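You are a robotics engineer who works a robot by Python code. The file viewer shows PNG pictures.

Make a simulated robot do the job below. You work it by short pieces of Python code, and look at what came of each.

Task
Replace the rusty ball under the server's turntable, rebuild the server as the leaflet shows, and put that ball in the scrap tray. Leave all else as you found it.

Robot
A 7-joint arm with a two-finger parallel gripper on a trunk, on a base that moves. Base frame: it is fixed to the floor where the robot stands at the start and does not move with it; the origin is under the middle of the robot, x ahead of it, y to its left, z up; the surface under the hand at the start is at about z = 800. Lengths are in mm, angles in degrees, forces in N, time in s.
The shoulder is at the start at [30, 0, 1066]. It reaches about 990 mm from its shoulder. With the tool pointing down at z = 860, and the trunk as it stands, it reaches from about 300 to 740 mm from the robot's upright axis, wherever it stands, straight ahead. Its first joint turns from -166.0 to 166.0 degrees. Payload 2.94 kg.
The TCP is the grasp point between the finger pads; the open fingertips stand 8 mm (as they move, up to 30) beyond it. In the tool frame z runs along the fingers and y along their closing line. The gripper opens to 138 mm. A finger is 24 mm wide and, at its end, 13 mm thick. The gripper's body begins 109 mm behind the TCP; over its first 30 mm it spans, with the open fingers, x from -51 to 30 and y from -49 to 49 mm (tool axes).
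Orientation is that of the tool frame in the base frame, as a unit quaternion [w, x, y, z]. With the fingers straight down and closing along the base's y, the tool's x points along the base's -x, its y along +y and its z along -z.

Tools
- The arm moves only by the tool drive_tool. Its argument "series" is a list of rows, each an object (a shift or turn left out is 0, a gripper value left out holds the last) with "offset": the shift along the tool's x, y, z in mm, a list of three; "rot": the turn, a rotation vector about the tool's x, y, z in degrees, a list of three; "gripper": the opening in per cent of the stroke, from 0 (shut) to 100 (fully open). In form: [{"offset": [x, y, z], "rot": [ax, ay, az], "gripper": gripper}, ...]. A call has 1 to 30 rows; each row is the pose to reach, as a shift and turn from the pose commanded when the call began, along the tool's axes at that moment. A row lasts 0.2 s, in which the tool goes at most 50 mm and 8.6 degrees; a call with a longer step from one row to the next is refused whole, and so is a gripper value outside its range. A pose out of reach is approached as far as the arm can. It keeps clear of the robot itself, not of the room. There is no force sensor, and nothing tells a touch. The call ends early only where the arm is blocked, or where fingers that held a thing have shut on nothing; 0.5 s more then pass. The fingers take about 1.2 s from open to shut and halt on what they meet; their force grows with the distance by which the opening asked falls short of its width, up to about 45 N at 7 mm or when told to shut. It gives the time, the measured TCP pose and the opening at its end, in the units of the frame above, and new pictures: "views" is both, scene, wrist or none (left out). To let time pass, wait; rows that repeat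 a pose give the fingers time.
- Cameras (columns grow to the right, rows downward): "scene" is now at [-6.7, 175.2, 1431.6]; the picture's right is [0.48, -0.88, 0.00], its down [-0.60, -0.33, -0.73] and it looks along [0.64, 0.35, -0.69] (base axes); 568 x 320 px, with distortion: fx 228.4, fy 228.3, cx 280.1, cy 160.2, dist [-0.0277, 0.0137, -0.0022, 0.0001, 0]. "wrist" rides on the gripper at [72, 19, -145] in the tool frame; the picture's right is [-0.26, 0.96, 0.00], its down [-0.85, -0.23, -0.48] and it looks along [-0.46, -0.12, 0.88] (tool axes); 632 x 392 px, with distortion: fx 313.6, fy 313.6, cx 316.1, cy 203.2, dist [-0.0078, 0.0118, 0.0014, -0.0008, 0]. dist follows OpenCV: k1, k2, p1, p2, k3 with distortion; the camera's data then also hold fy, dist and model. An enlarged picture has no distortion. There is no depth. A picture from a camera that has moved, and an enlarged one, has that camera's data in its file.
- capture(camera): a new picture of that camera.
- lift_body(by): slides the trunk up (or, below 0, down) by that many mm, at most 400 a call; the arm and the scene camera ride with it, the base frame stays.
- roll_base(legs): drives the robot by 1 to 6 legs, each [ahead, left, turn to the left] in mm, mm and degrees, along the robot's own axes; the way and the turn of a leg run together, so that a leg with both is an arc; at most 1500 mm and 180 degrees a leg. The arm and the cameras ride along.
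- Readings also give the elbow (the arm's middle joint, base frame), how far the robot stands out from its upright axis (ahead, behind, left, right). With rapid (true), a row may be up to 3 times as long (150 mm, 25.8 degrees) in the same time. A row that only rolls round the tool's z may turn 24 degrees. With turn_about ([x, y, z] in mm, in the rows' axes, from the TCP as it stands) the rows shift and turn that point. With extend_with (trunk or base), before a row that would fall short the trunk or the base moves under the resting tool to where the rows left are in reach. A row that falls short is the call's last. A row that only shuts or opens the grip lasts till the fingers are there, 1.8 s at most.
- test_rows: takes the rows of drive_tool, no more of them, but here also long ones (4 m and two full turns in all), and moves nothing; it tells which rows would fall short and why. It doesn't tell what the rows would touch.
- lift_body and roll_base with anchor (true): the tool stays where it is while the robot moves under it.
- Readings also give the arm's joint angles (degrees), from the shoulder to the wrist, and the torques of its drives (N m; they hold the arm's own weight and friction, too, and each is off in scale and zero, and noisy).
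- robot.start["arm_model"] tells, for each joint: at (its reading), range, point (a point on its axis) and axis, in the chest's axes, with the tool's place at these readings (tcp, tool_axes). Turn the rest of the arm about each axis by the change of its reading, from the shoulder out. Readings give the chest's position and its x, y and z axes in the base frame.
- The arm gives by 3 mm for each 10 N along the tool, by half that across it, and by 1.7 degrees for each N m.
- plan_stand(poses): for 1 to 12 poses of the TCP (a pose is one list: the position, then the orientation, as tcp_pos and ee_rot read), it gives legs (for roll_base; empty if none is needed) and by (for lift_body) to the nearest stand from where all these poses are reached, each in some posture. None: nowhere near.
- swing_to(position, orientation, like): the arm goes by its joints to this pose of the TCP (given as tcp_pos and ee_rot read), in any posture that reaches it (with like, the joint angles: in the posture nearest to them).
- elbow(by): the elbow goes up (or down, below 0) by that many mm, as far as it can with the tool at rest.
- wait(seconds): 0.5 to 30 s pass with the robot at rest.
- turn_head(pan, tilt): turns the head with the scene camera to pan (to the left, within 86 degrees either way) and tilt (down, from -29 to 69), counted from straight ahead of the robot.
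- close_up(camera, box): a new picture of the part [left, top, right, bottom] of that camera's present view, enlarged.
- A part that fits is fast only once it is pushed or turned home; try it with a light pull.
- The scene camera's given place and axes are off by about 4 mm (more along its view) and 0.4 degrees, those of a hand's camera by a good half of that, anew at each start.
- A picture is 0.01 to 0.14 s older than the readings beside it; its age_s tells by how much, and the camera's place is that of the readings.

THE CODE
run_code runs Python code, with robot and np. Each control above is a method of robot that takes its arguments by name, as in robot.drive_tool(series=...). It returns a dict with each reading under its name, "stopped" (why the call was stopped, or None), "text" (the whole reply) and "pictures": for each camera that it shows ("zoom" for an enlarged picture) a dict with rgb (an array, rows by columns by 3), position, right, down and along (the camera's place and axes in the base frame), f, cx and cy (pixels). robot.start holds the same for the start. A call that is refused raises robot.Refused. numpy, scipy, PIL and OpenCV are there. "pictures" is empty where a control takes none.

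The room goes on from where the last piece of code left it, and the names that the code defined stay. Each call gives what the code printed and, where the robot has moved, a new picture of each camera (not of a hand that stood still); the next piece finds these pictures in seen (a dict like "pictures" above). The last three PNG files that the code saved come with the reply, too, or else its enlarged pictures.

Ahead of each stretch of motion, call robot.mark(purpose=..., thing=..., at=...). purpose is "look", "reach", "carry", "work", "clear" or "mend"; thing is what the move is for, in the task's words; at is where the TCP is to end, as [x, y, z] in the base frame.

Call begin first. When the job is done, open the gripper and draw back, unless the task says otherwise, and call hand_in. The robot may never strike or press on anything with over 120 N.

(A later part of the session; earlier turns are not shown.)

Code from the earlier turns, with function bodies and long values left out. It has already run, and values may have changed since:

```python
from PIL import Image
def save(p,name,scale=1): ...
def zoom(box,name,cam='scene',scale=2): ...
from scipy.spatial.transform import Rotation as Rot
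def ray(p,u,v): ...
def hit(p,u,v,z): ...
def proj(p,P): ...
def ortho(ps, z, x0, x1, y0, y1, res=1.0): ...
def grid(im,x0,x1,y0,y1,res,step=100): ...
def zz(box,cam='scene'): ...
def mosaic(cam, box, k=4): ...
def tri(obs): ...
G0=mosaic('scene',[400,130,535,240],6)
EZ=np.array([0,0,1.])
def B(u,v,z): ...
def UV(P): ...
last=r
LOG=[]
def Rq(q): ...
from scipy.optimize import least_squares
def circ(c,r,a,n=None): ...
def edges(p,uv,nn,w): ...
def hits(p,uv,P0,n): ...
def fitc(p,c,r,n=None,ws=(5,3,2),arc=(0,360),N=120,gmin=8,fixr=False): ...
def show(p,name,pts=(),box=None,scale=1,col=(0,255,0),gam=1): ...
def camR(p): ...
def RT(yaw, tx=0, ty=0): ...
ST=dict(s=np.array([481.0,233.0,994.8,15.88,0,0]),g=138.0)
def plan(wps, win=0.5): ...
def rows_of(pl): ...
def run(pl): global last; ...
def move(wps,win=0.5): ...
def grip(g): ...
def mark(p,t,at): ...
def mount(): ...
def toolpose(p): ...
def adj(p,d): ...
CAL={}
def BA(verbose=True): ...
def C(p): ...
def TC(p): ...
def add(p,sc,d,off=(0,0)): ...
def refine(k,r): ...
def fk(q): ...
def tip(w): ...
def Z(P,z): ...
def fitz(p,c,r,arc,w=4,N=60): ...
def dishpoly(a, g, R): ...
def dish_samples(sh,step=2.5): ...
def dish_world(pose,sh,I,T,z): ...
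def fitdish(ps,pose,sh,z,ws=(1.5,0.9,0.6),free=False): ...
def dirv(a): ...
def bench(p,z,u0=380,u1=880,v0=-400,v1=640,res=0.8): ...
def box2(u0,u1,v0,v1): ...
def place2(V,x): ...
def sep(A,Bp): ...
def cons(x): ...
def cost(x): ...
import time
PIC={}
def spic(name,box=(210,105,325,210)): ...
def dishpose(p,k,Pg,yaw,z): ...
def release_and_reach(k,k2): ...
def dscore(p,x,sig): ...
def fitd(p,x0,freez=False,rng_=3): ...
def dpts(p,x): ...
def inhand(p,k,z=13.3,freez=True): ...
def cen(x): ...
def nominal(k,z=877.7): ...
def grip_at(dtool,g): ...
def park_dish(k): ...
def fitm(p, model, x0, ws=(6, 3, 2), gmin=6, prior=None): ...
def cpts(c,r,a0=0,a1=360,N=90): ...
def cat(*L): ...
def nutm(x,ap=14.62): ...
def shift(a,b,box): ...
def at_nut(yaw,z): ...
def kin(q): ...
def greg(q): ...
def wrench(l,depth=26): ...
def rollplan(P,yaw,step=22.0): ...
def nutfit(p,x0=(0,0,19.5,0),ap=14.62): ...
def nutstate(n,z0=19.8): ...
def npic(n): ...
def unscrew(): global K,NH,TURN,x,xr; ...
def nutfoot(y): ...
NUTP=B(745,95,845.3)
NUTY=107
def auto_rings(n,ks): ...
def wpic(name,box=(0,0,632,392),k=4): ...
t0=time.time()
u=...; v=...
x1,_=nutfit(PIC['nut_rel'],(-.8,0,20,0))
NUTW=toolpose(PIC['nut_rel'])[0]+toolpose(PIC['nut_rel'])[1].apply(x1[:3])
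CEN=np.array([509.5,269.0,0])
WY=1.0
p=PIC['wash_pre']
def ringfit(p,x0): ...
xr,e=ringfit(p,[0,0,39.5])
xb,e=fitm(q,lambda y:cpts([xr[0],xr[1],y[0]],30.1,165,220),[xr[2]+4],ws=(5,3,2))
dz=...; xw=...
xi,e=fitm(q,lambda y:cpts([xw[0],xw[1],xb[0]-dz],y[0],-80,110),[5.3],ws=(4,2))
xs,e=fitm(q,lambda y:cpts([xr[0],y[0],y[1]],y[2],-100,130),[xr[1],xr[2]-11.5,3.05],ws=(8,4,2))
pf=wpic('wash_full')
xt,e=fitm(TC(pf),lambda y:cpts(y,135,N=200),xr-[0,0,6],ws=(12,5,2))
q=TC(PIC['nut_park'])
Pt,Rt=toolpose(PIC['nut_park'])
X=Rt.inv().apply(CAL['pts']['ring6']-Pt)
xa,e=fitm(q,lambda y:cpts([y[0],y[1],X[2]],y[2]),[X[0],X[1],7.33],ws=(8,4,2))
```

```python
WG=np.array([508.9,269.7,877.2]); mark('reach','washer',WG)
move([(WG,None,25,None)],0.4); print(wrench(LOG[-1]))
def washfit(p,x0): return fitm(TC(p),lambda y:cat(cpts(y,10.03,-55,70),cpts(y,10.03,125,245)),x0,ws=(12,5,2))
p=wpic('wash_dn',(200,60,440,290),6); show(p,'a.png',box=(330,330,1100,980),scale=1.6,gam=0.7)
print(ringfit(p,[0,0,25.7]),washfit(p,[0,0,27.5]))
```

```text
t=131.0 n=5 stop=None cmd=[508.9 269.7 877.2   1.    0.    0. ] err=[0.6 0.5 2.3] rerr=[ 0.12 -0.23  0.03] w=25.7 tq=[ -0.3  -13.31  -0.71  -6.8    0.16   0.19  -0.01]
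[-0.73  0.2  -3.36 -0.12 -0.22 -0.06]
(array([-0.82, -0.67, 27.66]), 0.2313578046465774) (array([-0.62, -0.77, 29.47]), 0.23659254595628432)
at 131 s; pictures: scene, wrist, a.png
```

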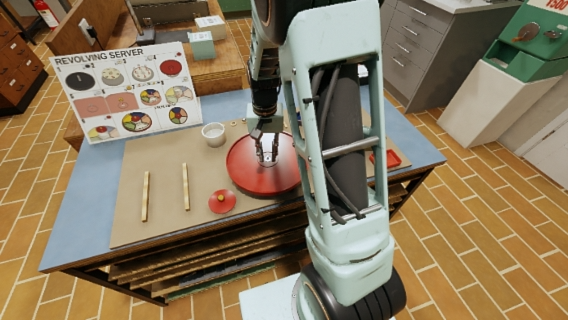

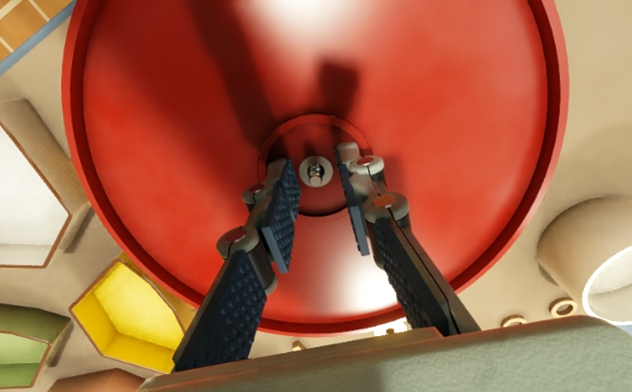

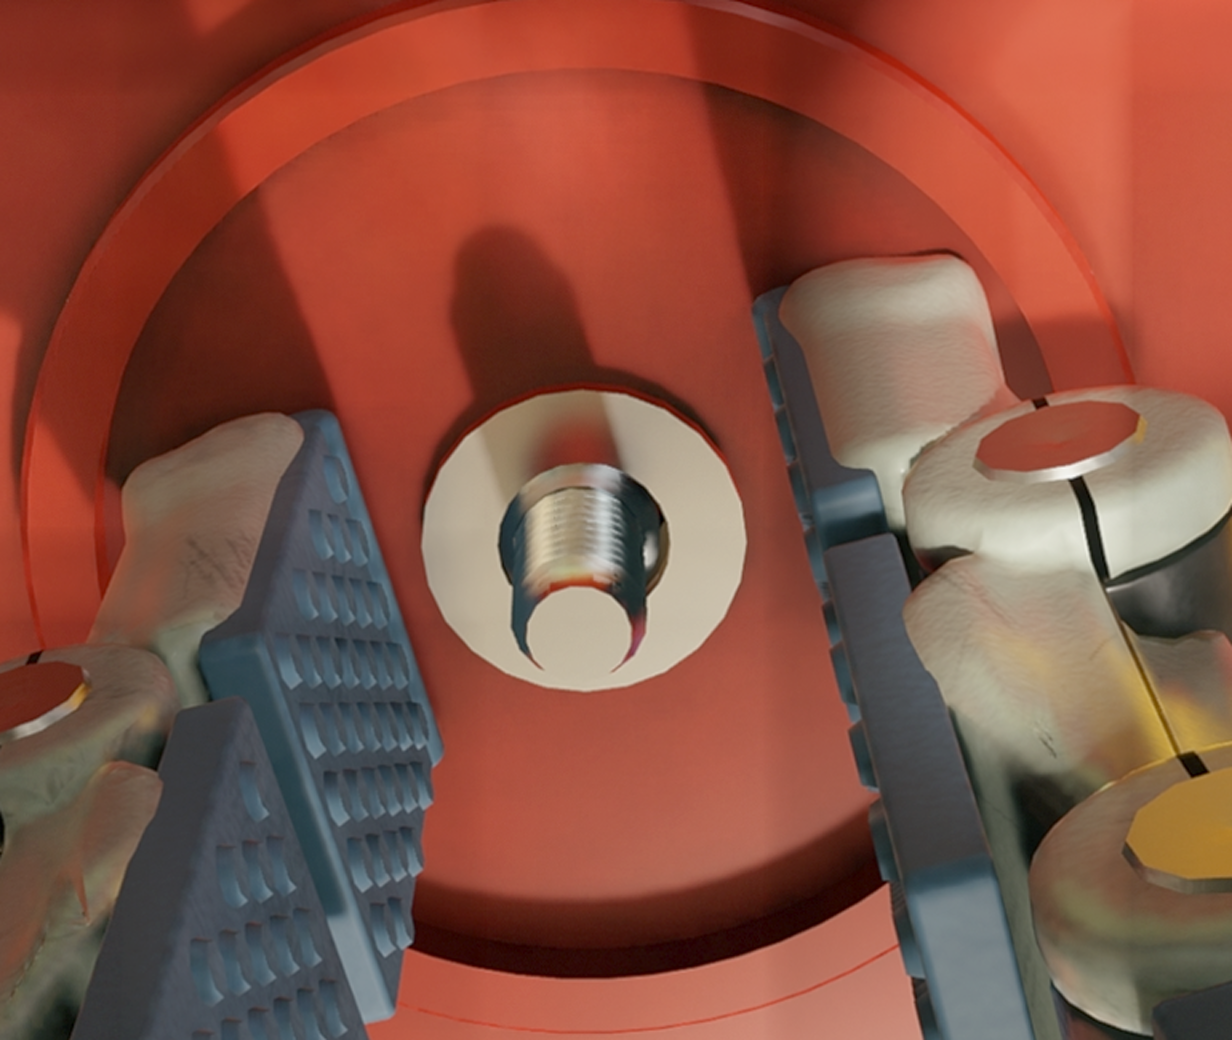

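```python
grip_at([-0.5,-0.7,0],13); print(wrench(LOG[-1]))
p=wpic('wash_grip',(200,60,440,290),6); print(ringfit(p,[0,0,27.3]),washfit(p,[0,0,29]))
assert 17<last['grip_width']<21.5
WG=ST['s'][:3].copy(); mark('carry','washer',[714.8,205.1,850])
move([(Z(WG,900),None,30,None)],0.4); print(wrench(LOG[-1]))
p=wpic('wash_up',(200,60,440,290),6); show(p,'a.png',box=(330,230,1100,880),scale=1.6,gam=0.7); print(ringfit(p,[0,0,48]),washfit(p,[0,0,29]))
q=C(PIC['yellow_park']); u,v=proj(q,CAL['pts']['block']); show(PIC['yellow_park'],'b.png',box=(u-80,v-80,u+80,v+80),scale=5); print(u-80,v-80)
q=C(PIC['pink_park']); u,v=proj(q,CAL['pts']['block']); show(PIC['pink_park'],'c.png',box=(u-80,v-80,u+80,v+80),scale=5); print(u-80,v-80)
```

```text
t=131.9 n=2 stop=None cmd=[509.41 269.01 877.2    1.     0.     0.  ] err=[-0.81 -0.21  2.2 ] rerr=[ 0.12 -0.34  0.03] w=12.7 tq=[ -0.25 -11.82  -0.49  -7.52   0.11   0.05  -0.01]
[ 0.84  0.8  -5.22 -0.29  0.03 -0.05]
(array([-0.51,  0.36, 28.16]), 0.24864088299643358) (array([-0.38, -0.02, 30.01]), 0.2698049215684912)
Traceback (most recent call last):
  File "code52", line 4, in <module>
    assert 17<last['grip_width']<21.5
           ^^^^^^^^^^^^^^^^^^^^^^^^^^
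AssertionError
at 132 s; pictures: scene, wrist, 1022_zoom.png, 1023_zoom.png, 1024_zoom.png
```

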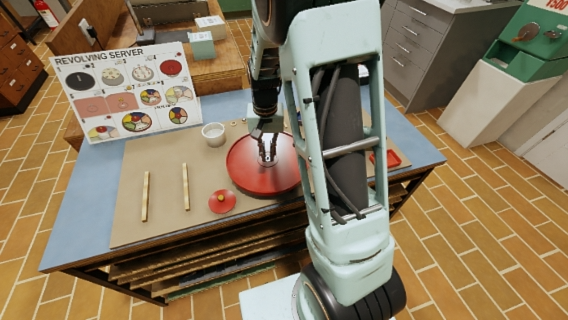

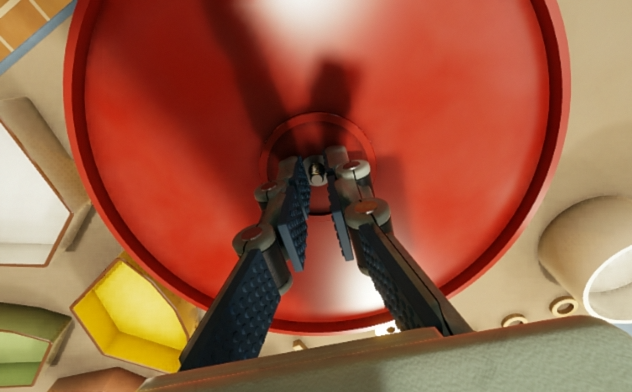

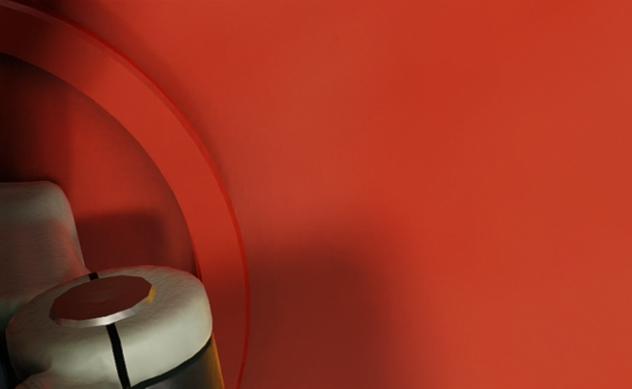

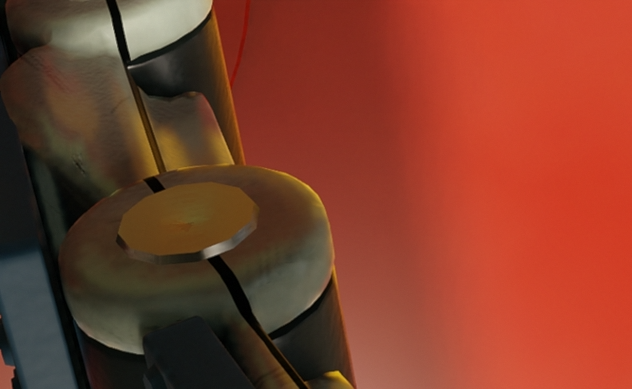

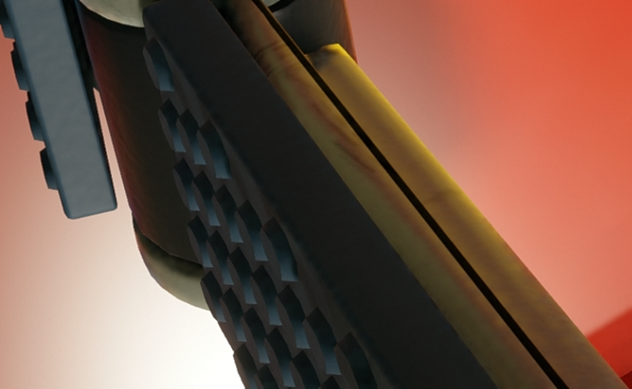

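```python
Image.fromarray(np.hstack([(255*(PIC[n]['rgb'][400:900,380:1020]/255.)**0.7).astype(np.uint8) for n in ('wash_dn','wash_grip')])).resize((1792,700),Image.BICUBIC).save('a.png')
s=spic('s_wg',(220,125,315,185)); show(s,'b.png',box=(170,60,400,280),scale=4.5,gam=0.8)
for n in ('wash_pre','wash_dn','wash_grip'):
    print(n,ringfit(PIC[n],[0,0,40 if n=='wash_pre' else 28])[0])
print(LOG[-2]['P'],LOG[-1]['P'])
```

```text
wash_pre [ 0.6   0.89 40.35]
wash_dn [-0.83 -0.67 27.66]
wash_grip [-0.5   0.36 28.14]
[509.5 270.2 879.5] [508.6 268.8 879.4]
at 132 s; pictures: a.png, b.png
```

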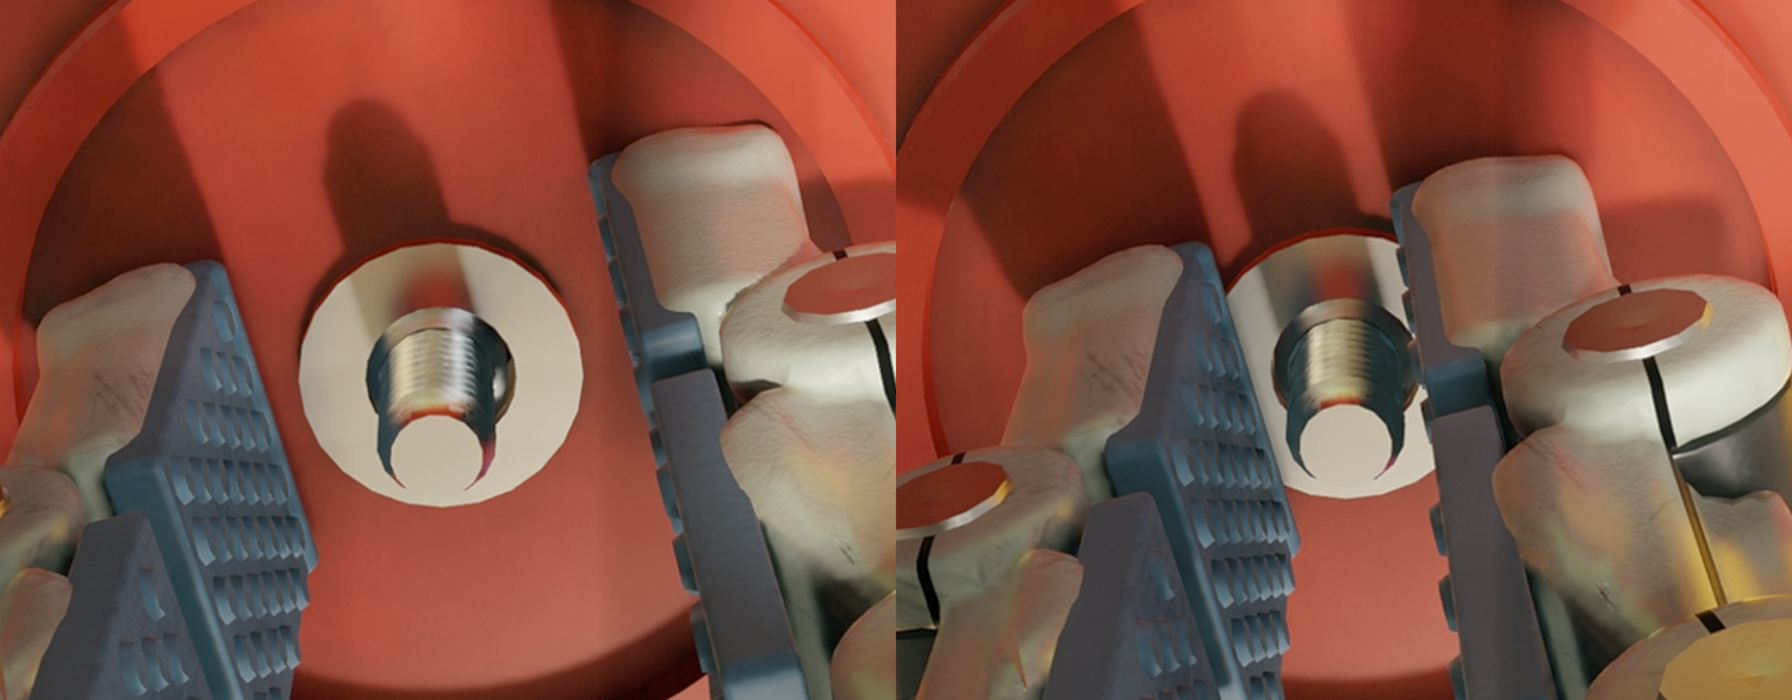

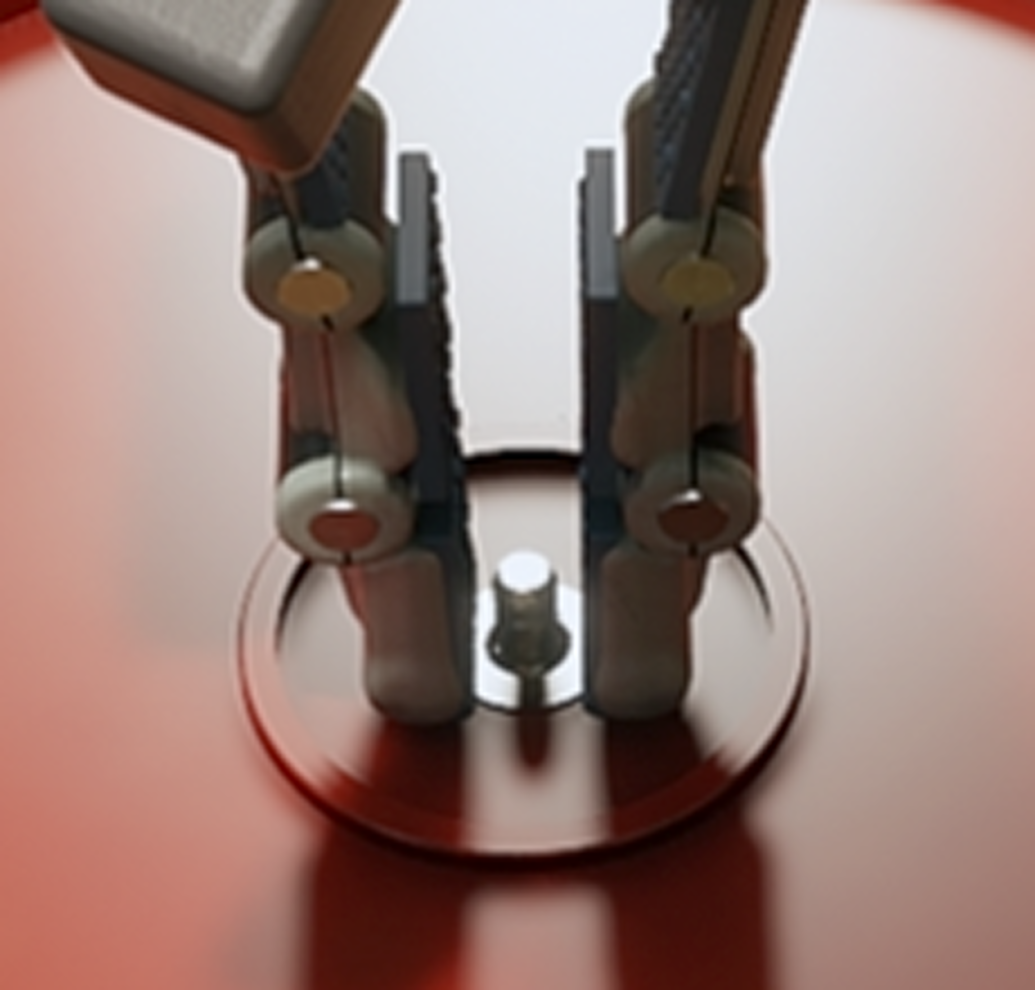

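```python
WG=np.array([509.6,269.1,875.6]); mark('mend','washer',WG)
s=np.r_[WG,WY,0,0]; run([(ST['s'].copy(),23.0),(s,23.0),(s,23.0)]); print(wrench(LOG[-1]))
p=wpic('wash_dn2',(200,60,440,290),6); print(ringfit(p,[0,0,27.3]),washfit(p,[0,0,29]))
show(p,'a.png',box=(380,400,1020,900),scale=1.6,gam=0.7)
```

```text
t=132.9 n=3 stop=None cmd=[509.6 269.1 875.6   1.    0.    0. ] err=[-0.4  0.9  3.3] rerr=[-0.    0.11  0.03] w=22.8 tq=[  0.35 -10.88  -0.41  -6.49   0.3   -0.12  -0.16]
[ 1.09  0.26 -8.84  0.21  0.05  0.07]
(array([-0.35,  0.6 , 27.1 ]), 0.22820078240315445) (array([-3.53, -2.7 , 36.15]), 1.0425244555170603)
at 133 s; pictures: scene, wrist, a.png
```

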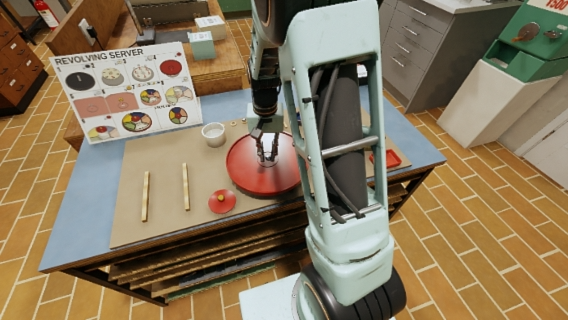

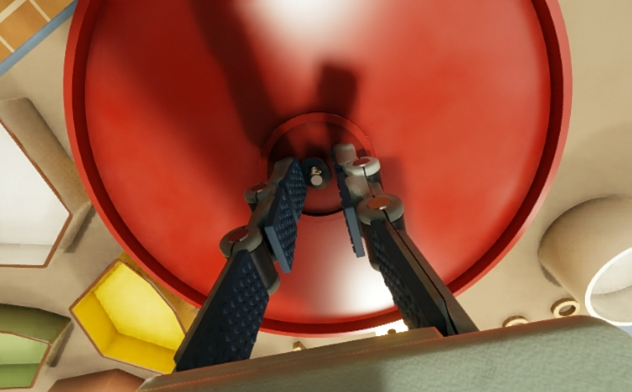

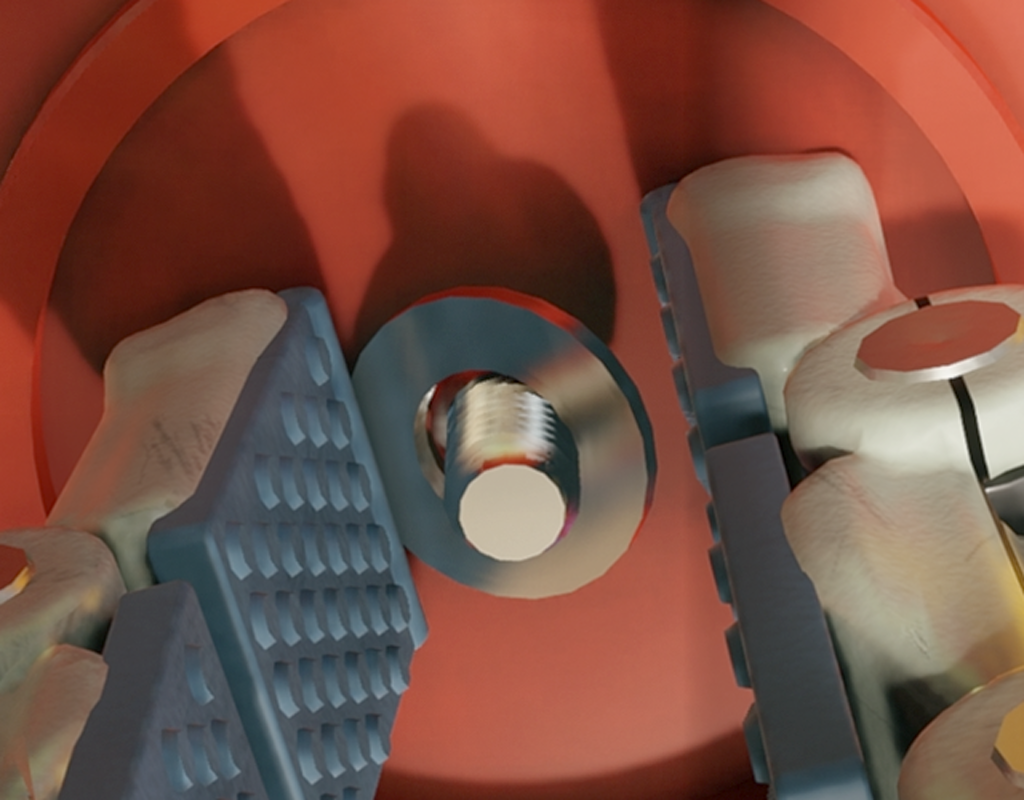

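```python
p=PIC['wash_dn2']; q=TC(p)
def tcirc(y,r,a0,a1,dz=0,N=80):
    P,D=cpts([0,0,dz],r,a0,a1,N); R=Rot.from_rotvec([y[3],y[4],0],degrees=True); return R.apply(P)+y[:3],R.apply(D)
pts=np.array([(362,360),(405,313),(460,297),(520,308),(575,343),(620,395),(645,460),(640,530),(595,580),(535,598),(470,588),(420,558)])/1.6+[380,400]
def f(y):
    R=Rot.from_rotvec([y[3],y[4],0],degrees=True); return np.linalg.norm(hits(q,pts,y[:3],R.apply(EZ))-y[:3],axis=1)-10.03
y=least_squares(f,[0,-1,25,-25,0]).x; print(y)
y,e=fitm(q,lambda y:tcirc(y,10.03,-50,230),y,ws=(3,2)); print(y,e)
print('low edge top,bottom',tcirc(y,10.03,270,271,0,1)[0],tcirc(y,10.03,270,271,1.8,1)[0])
t,e=fitm(q,lambda d:tcirc(y,10.03,0,80,d[0]),[1.8],ws=(3,2)); print('thickness',t,e)
show(p,'a.png',[proj(q,tcirc(y,10.03,0,360)[0])],box=(500,520,860,820),scale=3.5,gam=0.6)
s=spic('s_wg2',(220,125,315,185)); show(s,'b.png',box=(220,140,350,260),scale=8,gam=0.7)
show(G0,'c.png',box=(30,360,150,480),scale=7,gam=0.7)
```

```text
[ -0.21  -1.21  25.5  -25.67  -2.46]
[ -0.07  -1.28  25.58 -24.05  -2.33] 0.219558771429807
low edge top,bottom [[ -0.16 -10.44  29.66]] [[-0.23 -9.71 31.31]]
thickness [1.68] 0.2589273176451323
at 133 s; pictures: a.png, b.png, c.png
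```

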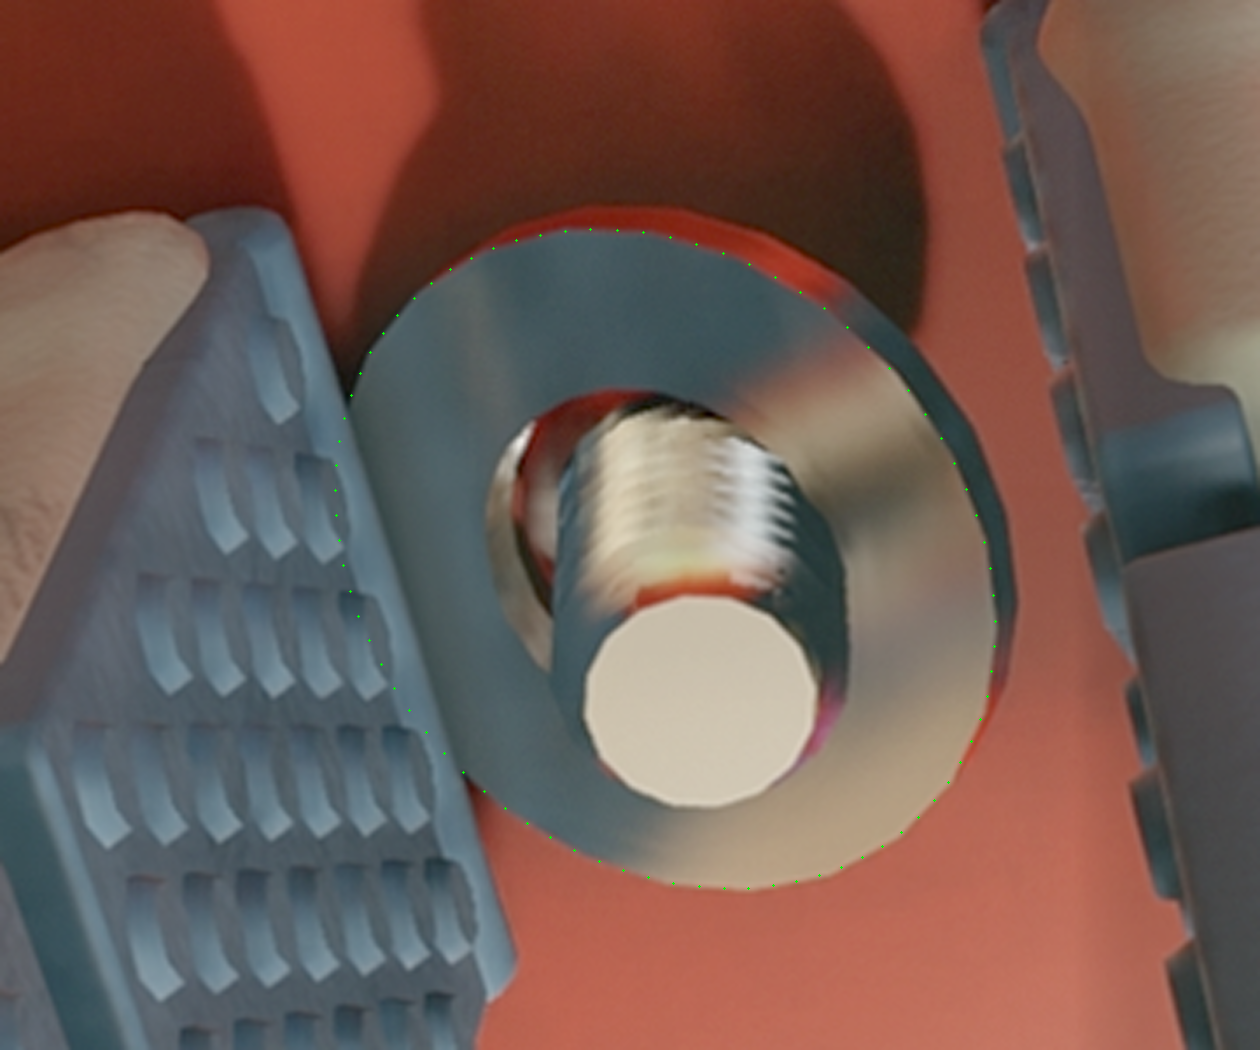

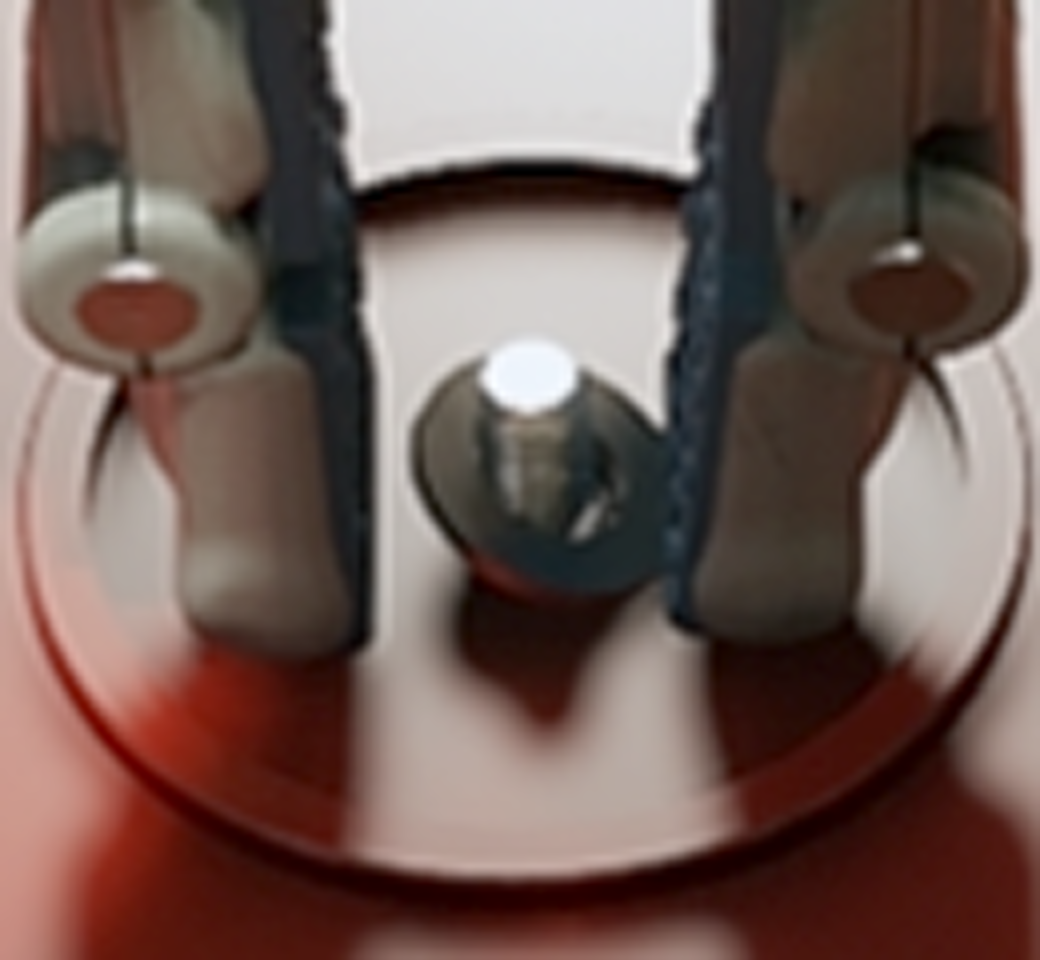

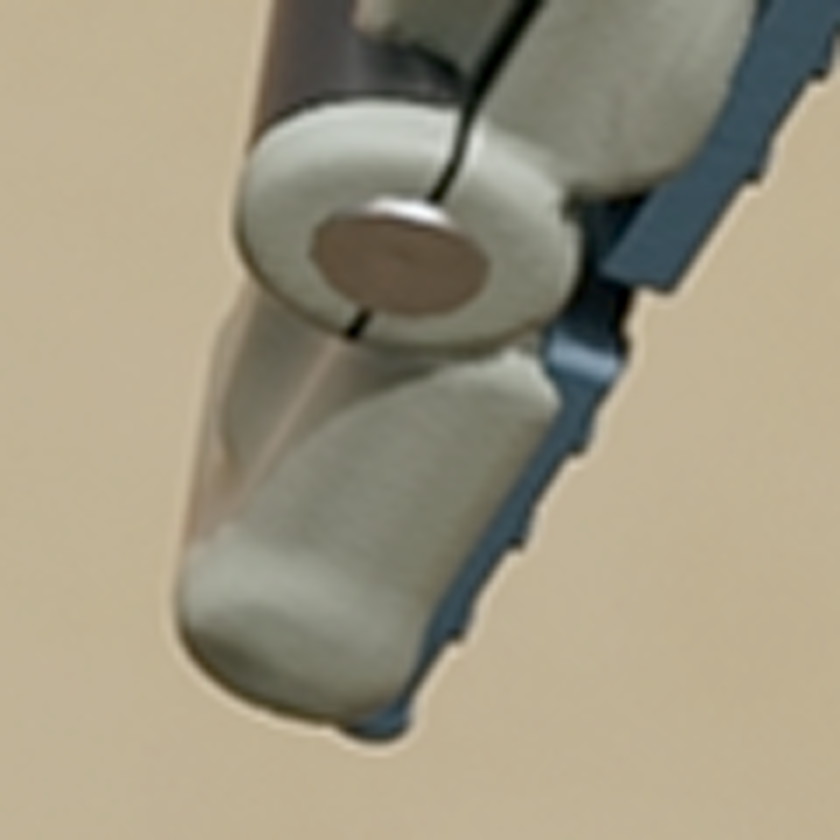

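```python
WG=np.array([509.6,269.4,880.5]); mark('mend','washer',WG)
s=np.r_[WG,WY,0,0]; run([(s,23.0),(s,26.0),(s,26.0)]); print(wrench(LOG[-1]))
p=wpic('wash_dn3',(200,60,440,290),6); print(ringfit(p,[0,0,28.3]),washfit(p,[0,0,30]))
show(p,'a.png',box=(380,400,1020,900),scale=2,gam=0.7)
```

```text
t=133.7 n=3 stop=None cmd=[509.6 269.4 880.5   1.    0.    0. ] err=[-0.9 -0.3  1.1] rerr=[0.11 0.12 0.03] w=25.5 tq=[  0.15 -14.34  -0.68  -8.77   0.12   0.39  -0.04]
[-0.04  0.12  1.22 -0.14  0.11 -0.03]
(array([-0.53,  0.49, 29.72]), 0.2244065985179744) (array([-0.41, -0.15, 31.56]), 0.22746127630082863)
at 134 s; pictures: scene, wrist, a.png
```

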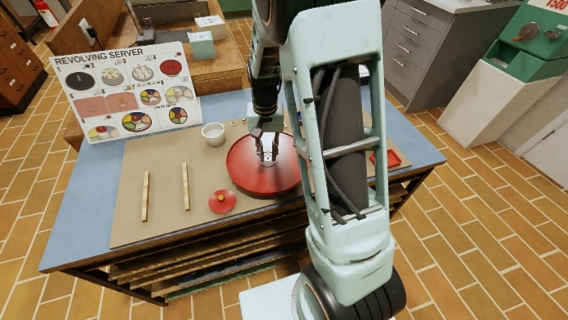

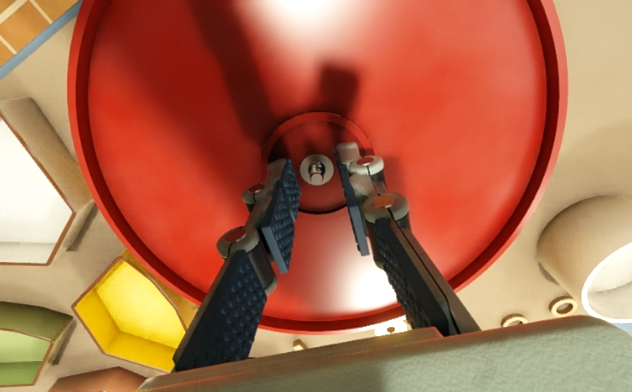

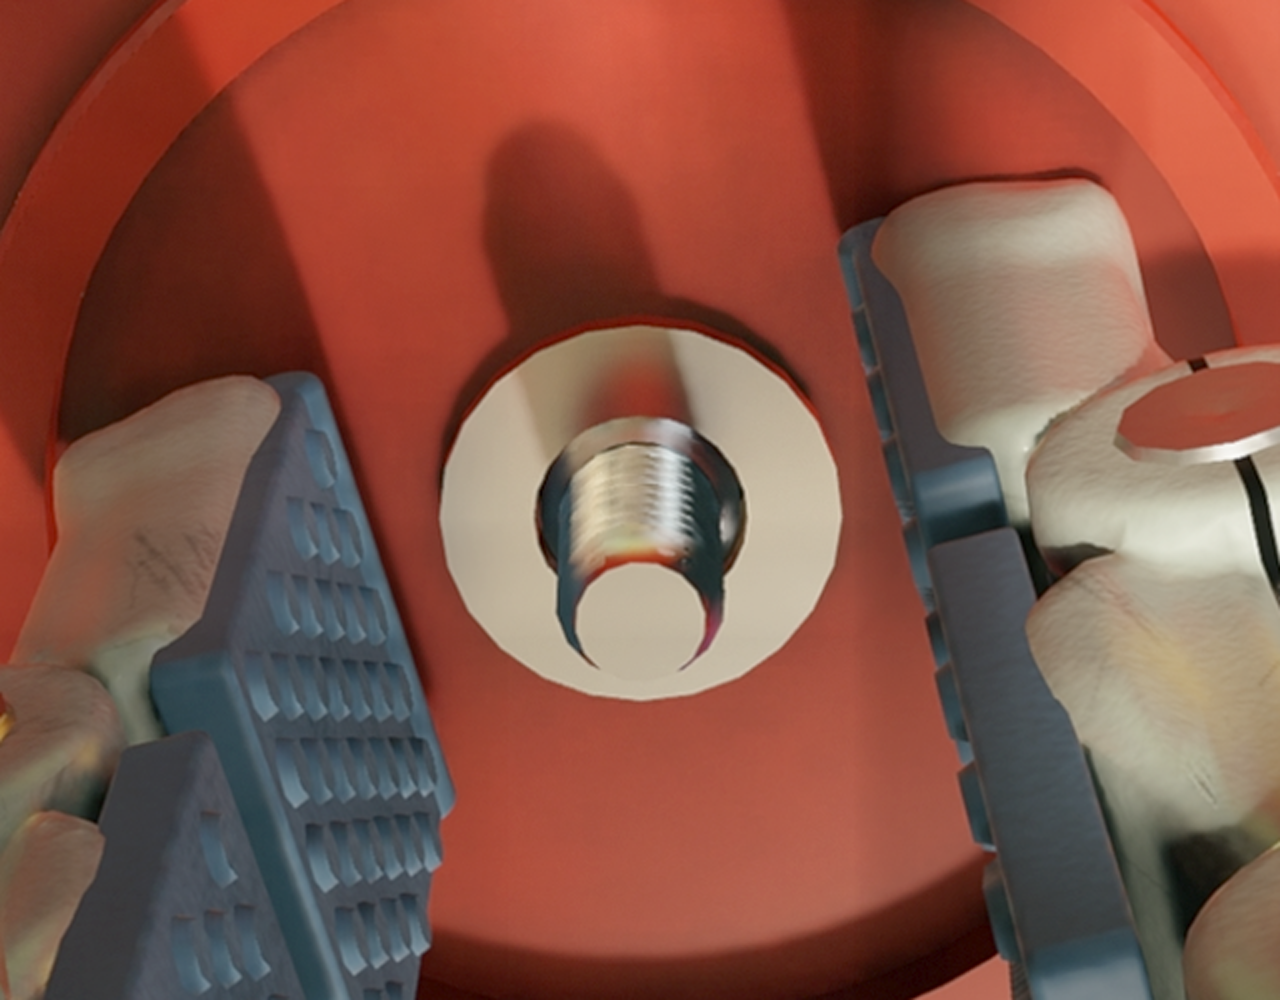

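```python
WG=np.array([509.6,269.2,876.3]); mark('reach','washer',WG)
s=np.r_[WG,WY,0,0]; run([((s+ST['s'])/2,26.0),(s,26.0),(s,26.0),(s,26.0),(s,22.0),(s,22.0),(s,18.5)]); print(wrench(LOG[-1]))
p=wpic('wash_g2',(200,60,440,290),6); print(ringfit(p,[0,0,27.3]),washfit(p,[0,0,29]))
show(p,'a.png',box=(380,400,1020,900),scale=2,gam=0.7)
```

```text
t=140.2 n=7 stop=None cmd=[509.6 269.2 876.3   1.    0.    0. ] err=[ 0.2 -0.2  3.2] rerr=[ 0.   -0.23 -0.08] w=17.4 tq=[  0.08 -10.92  -0.29  -6.22   0.23  -0.27  -0.08]
[ 1.06  0.64 -9.54  0.01 -0.13  0.01]
(array([-0.01,  0.55, 27.92]), 0.24221072924032538) (array([ 0.37, -0.25, 29.76]), 0.25069225515219296)
at 140 s; pictures: scene, wrist, a.png
```

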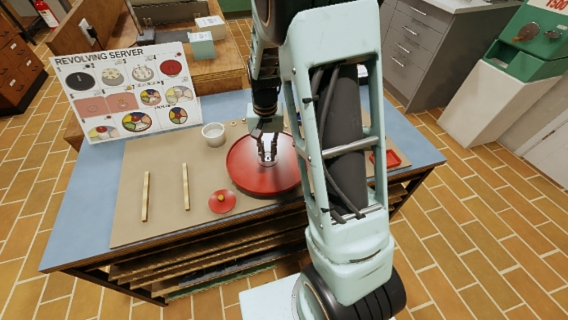

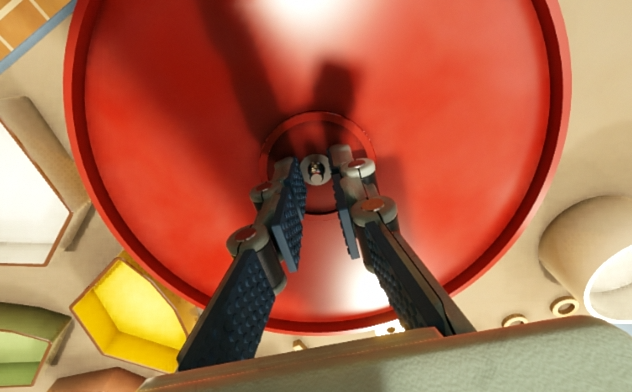

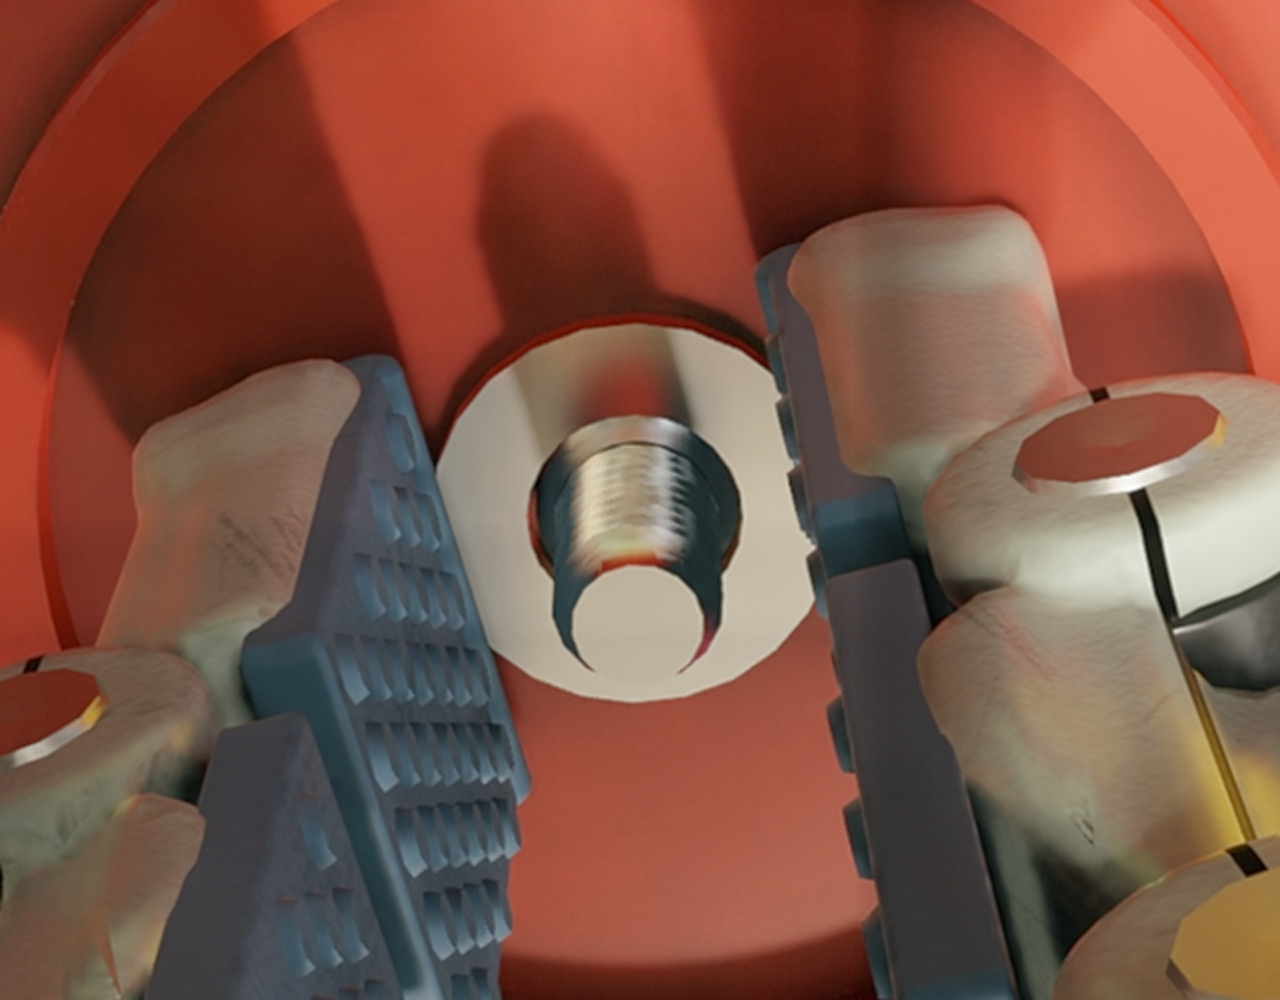

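```python
TG=np.array([509.7,269.6,878.2]); mark('reach','turntable',TG)
s=ST['s'].copy(); s[2]=883; s2=s.copy(); s2[2]=889; s3=np.r_[Z(TG,889),WY,0,0]; s4=np.r_[TG,WY,0,0]
run([(s,18.5),(s2,18.5),(s3,18.5),(s3,77),(s3*.6+s4*.4,77),(s3*.2+s4*.8,77),(s4,77)]); print(wrench(LOG[-1]))
def ringfit(p,x0): return fitm(TC(p),lambda y:cat(cpts(y,30.1,-45,55),cpts(y,30.1,140,235)),x0,ws=(12,5,2))
p=wpic('tt_pre',(200,60,440,290),6); print(ringfit(p,[0,0,27.3]),washfit(p,[0,0,29]))
show(p,'a.png',scale=0.9,gam=0.7)
```

```text
t=142.5 n=7 stop=None cmd=[509.7 269.6 878.2   1.    0.    0. ] err=[-0.4 -0.6  0.8] rerr=[ 0.   -0.23 -0.08] w=76.8 tq=[  0.15 -13.9   -0.82  -8.01   0.16   0.15  -0.06]
[ 0.2  -0.03 -1.13 -0.01 -0.02 -0.02]
(array([-0.35,  0.6 , 27.23]), 0.2311008109688359) (array([ 0.05, -0.19, 29.05]), 0.24406924103582478)
at 143 s; pictures: scene, wrist, a.png
```

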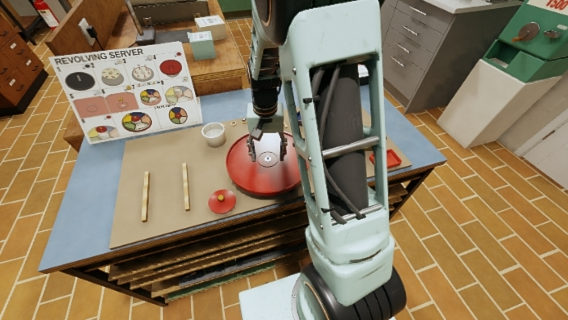

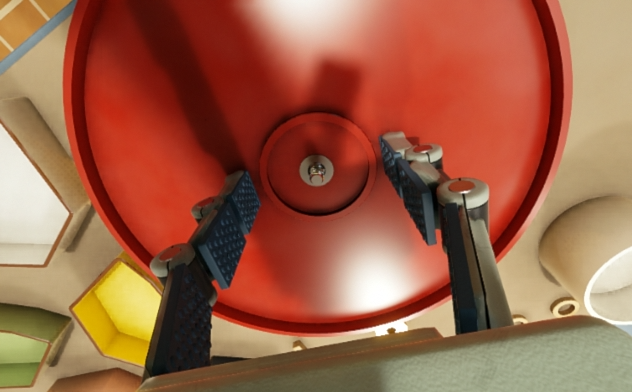

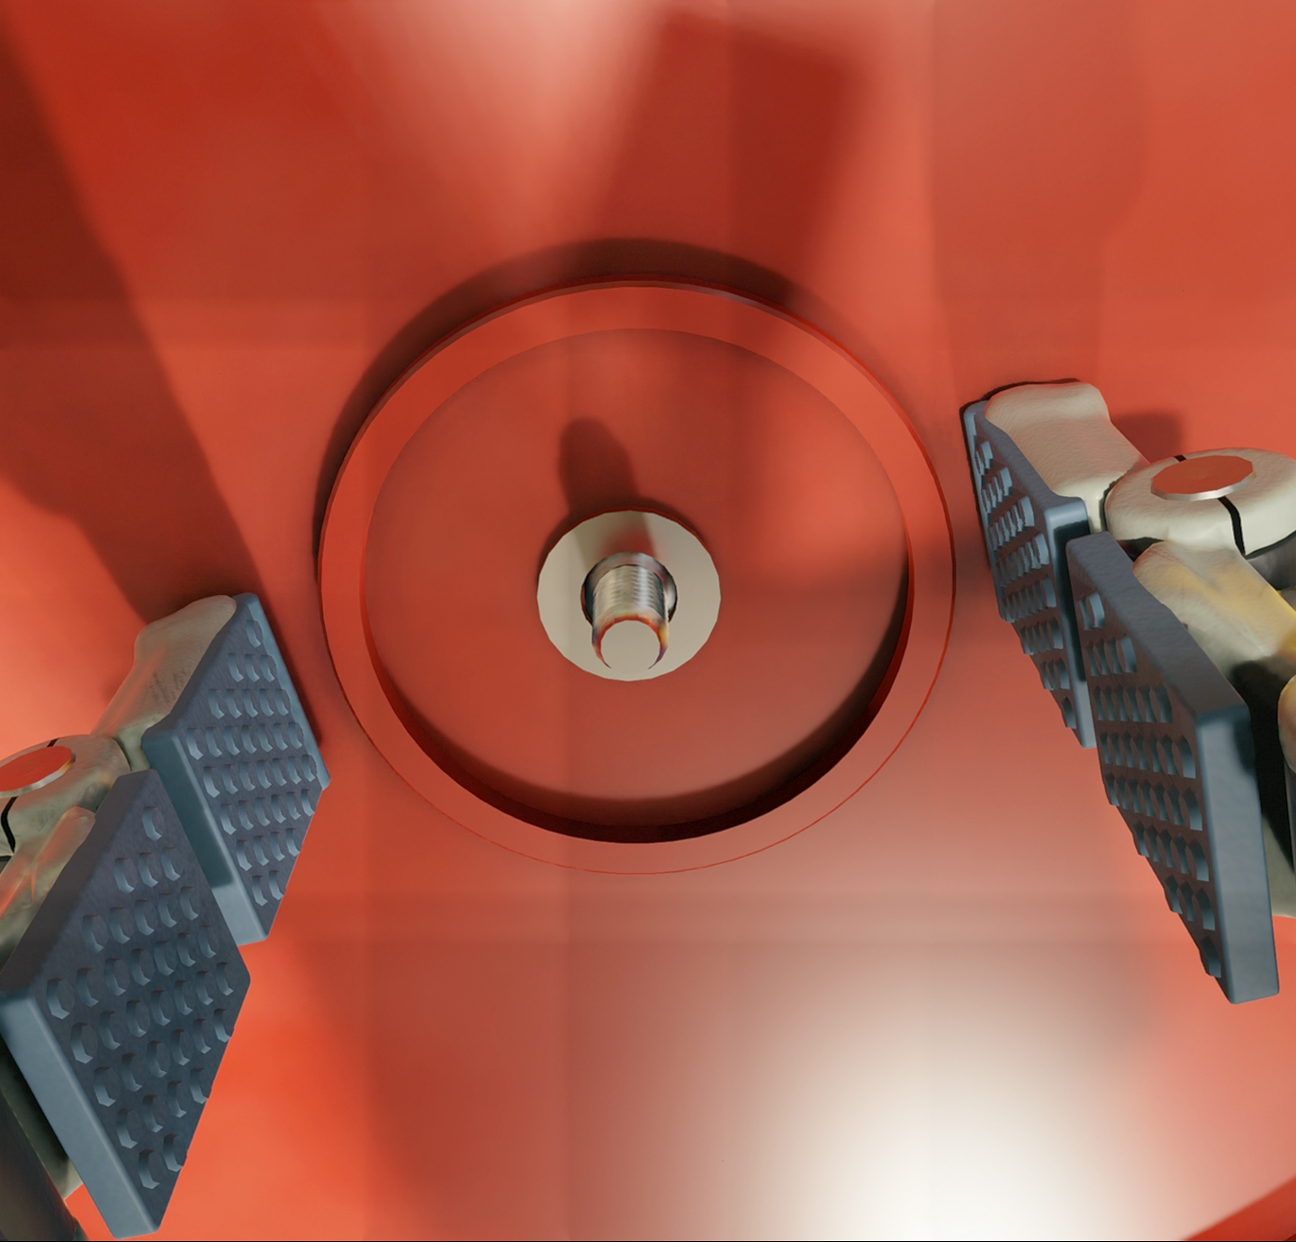

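```python
grip_at([-0.3,0.4,0.7],63); print(wrench(LOG[-1]))
def tt_model(y):
    R=Rot.from_rotvec([y[3],y[4],0],degrees=True)
    P,D=cat(cpts([0,0,0],30.1,-45,55,40),cpts([0,0,0],30.1,140,235,40),cpts([0,0,-6.0],TR,N=200)); return R.apply(P)+y[:3],R.apply(D)
TR=135.8
def ttfit(p,x0=(0,0,27.2,0,0)): return fitm(TC(p),tt_model,x0,ws=(8,4,2))
print('rest',ttfit(PIC['wash_full'],(0.6,0.9,40.3,0,0)))
p=wpic('tt_grip'); print(ttfit(p),ringfit(p,[0,0,27.3]))
assert 66<last['grip_width']<70
TG=ST['s'][:3].copy(); RAIL=B(557,448,0); mark('carry','turntable',Z(RAIL,862))
move([(Z(TG,885),None,12,None)],0.4); print(wrench(LOG[-1]))
p=wpic('tt_l1'); print(ttfit(p),ringfit(p,[0,0,27.3]),washfit(p,[0,0,29])); show(p,'a.png',scale=0.6)
```

```text
t=143.7 n=2 stop=None cmd=[509.99 270.01 877.5    1.     0.     0.  ] err=[1.01 0.39 1.  ] rerr=[ 0.   -0.23 -0.08] w=66.3 tq=[ -0.03 -14.3   -0.89  -8.14   0.1    0.29  -0.05]
[-0.23 -0.06  0.16 -0.11 -0.03 -0.02]
rest (array([ 0.64,  0.89, 40.33,  0.1 ,  0.1 ]), 0.24463227380595948)
(array([-0.57, -0.19, 26.71, -0.04,  0.07]), 0.23451437718541263) (array([-0.59, -0.2 , 26.81]), 0.23925279666873822)
t=145.2 n=6 stop=None cmd=[509.99 270.01 885.     1.     0.     0.  ] err=[-0.19 -2.11 -0.3 ] rerr=[ 0.   -0.11 -0.08] w=66.3 tq=[  0.36 -15.25  -0.92 -10.25   0.14  -0.17  -0.05]
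[ 1.97  0.33  2.69 -0.07  0.15 -0.02]
(array([-0.56, -0.19, 26.71, -0.04,  0.07]), 0.22695505621570472) (array([-0.58, -0.2 , 26.78]), 0.22279040593378713) (array([ 0.33, -0.21, 28.37]), 0.23033405969517023)
at 145 s; pictures: scene, wrist, a.png
```

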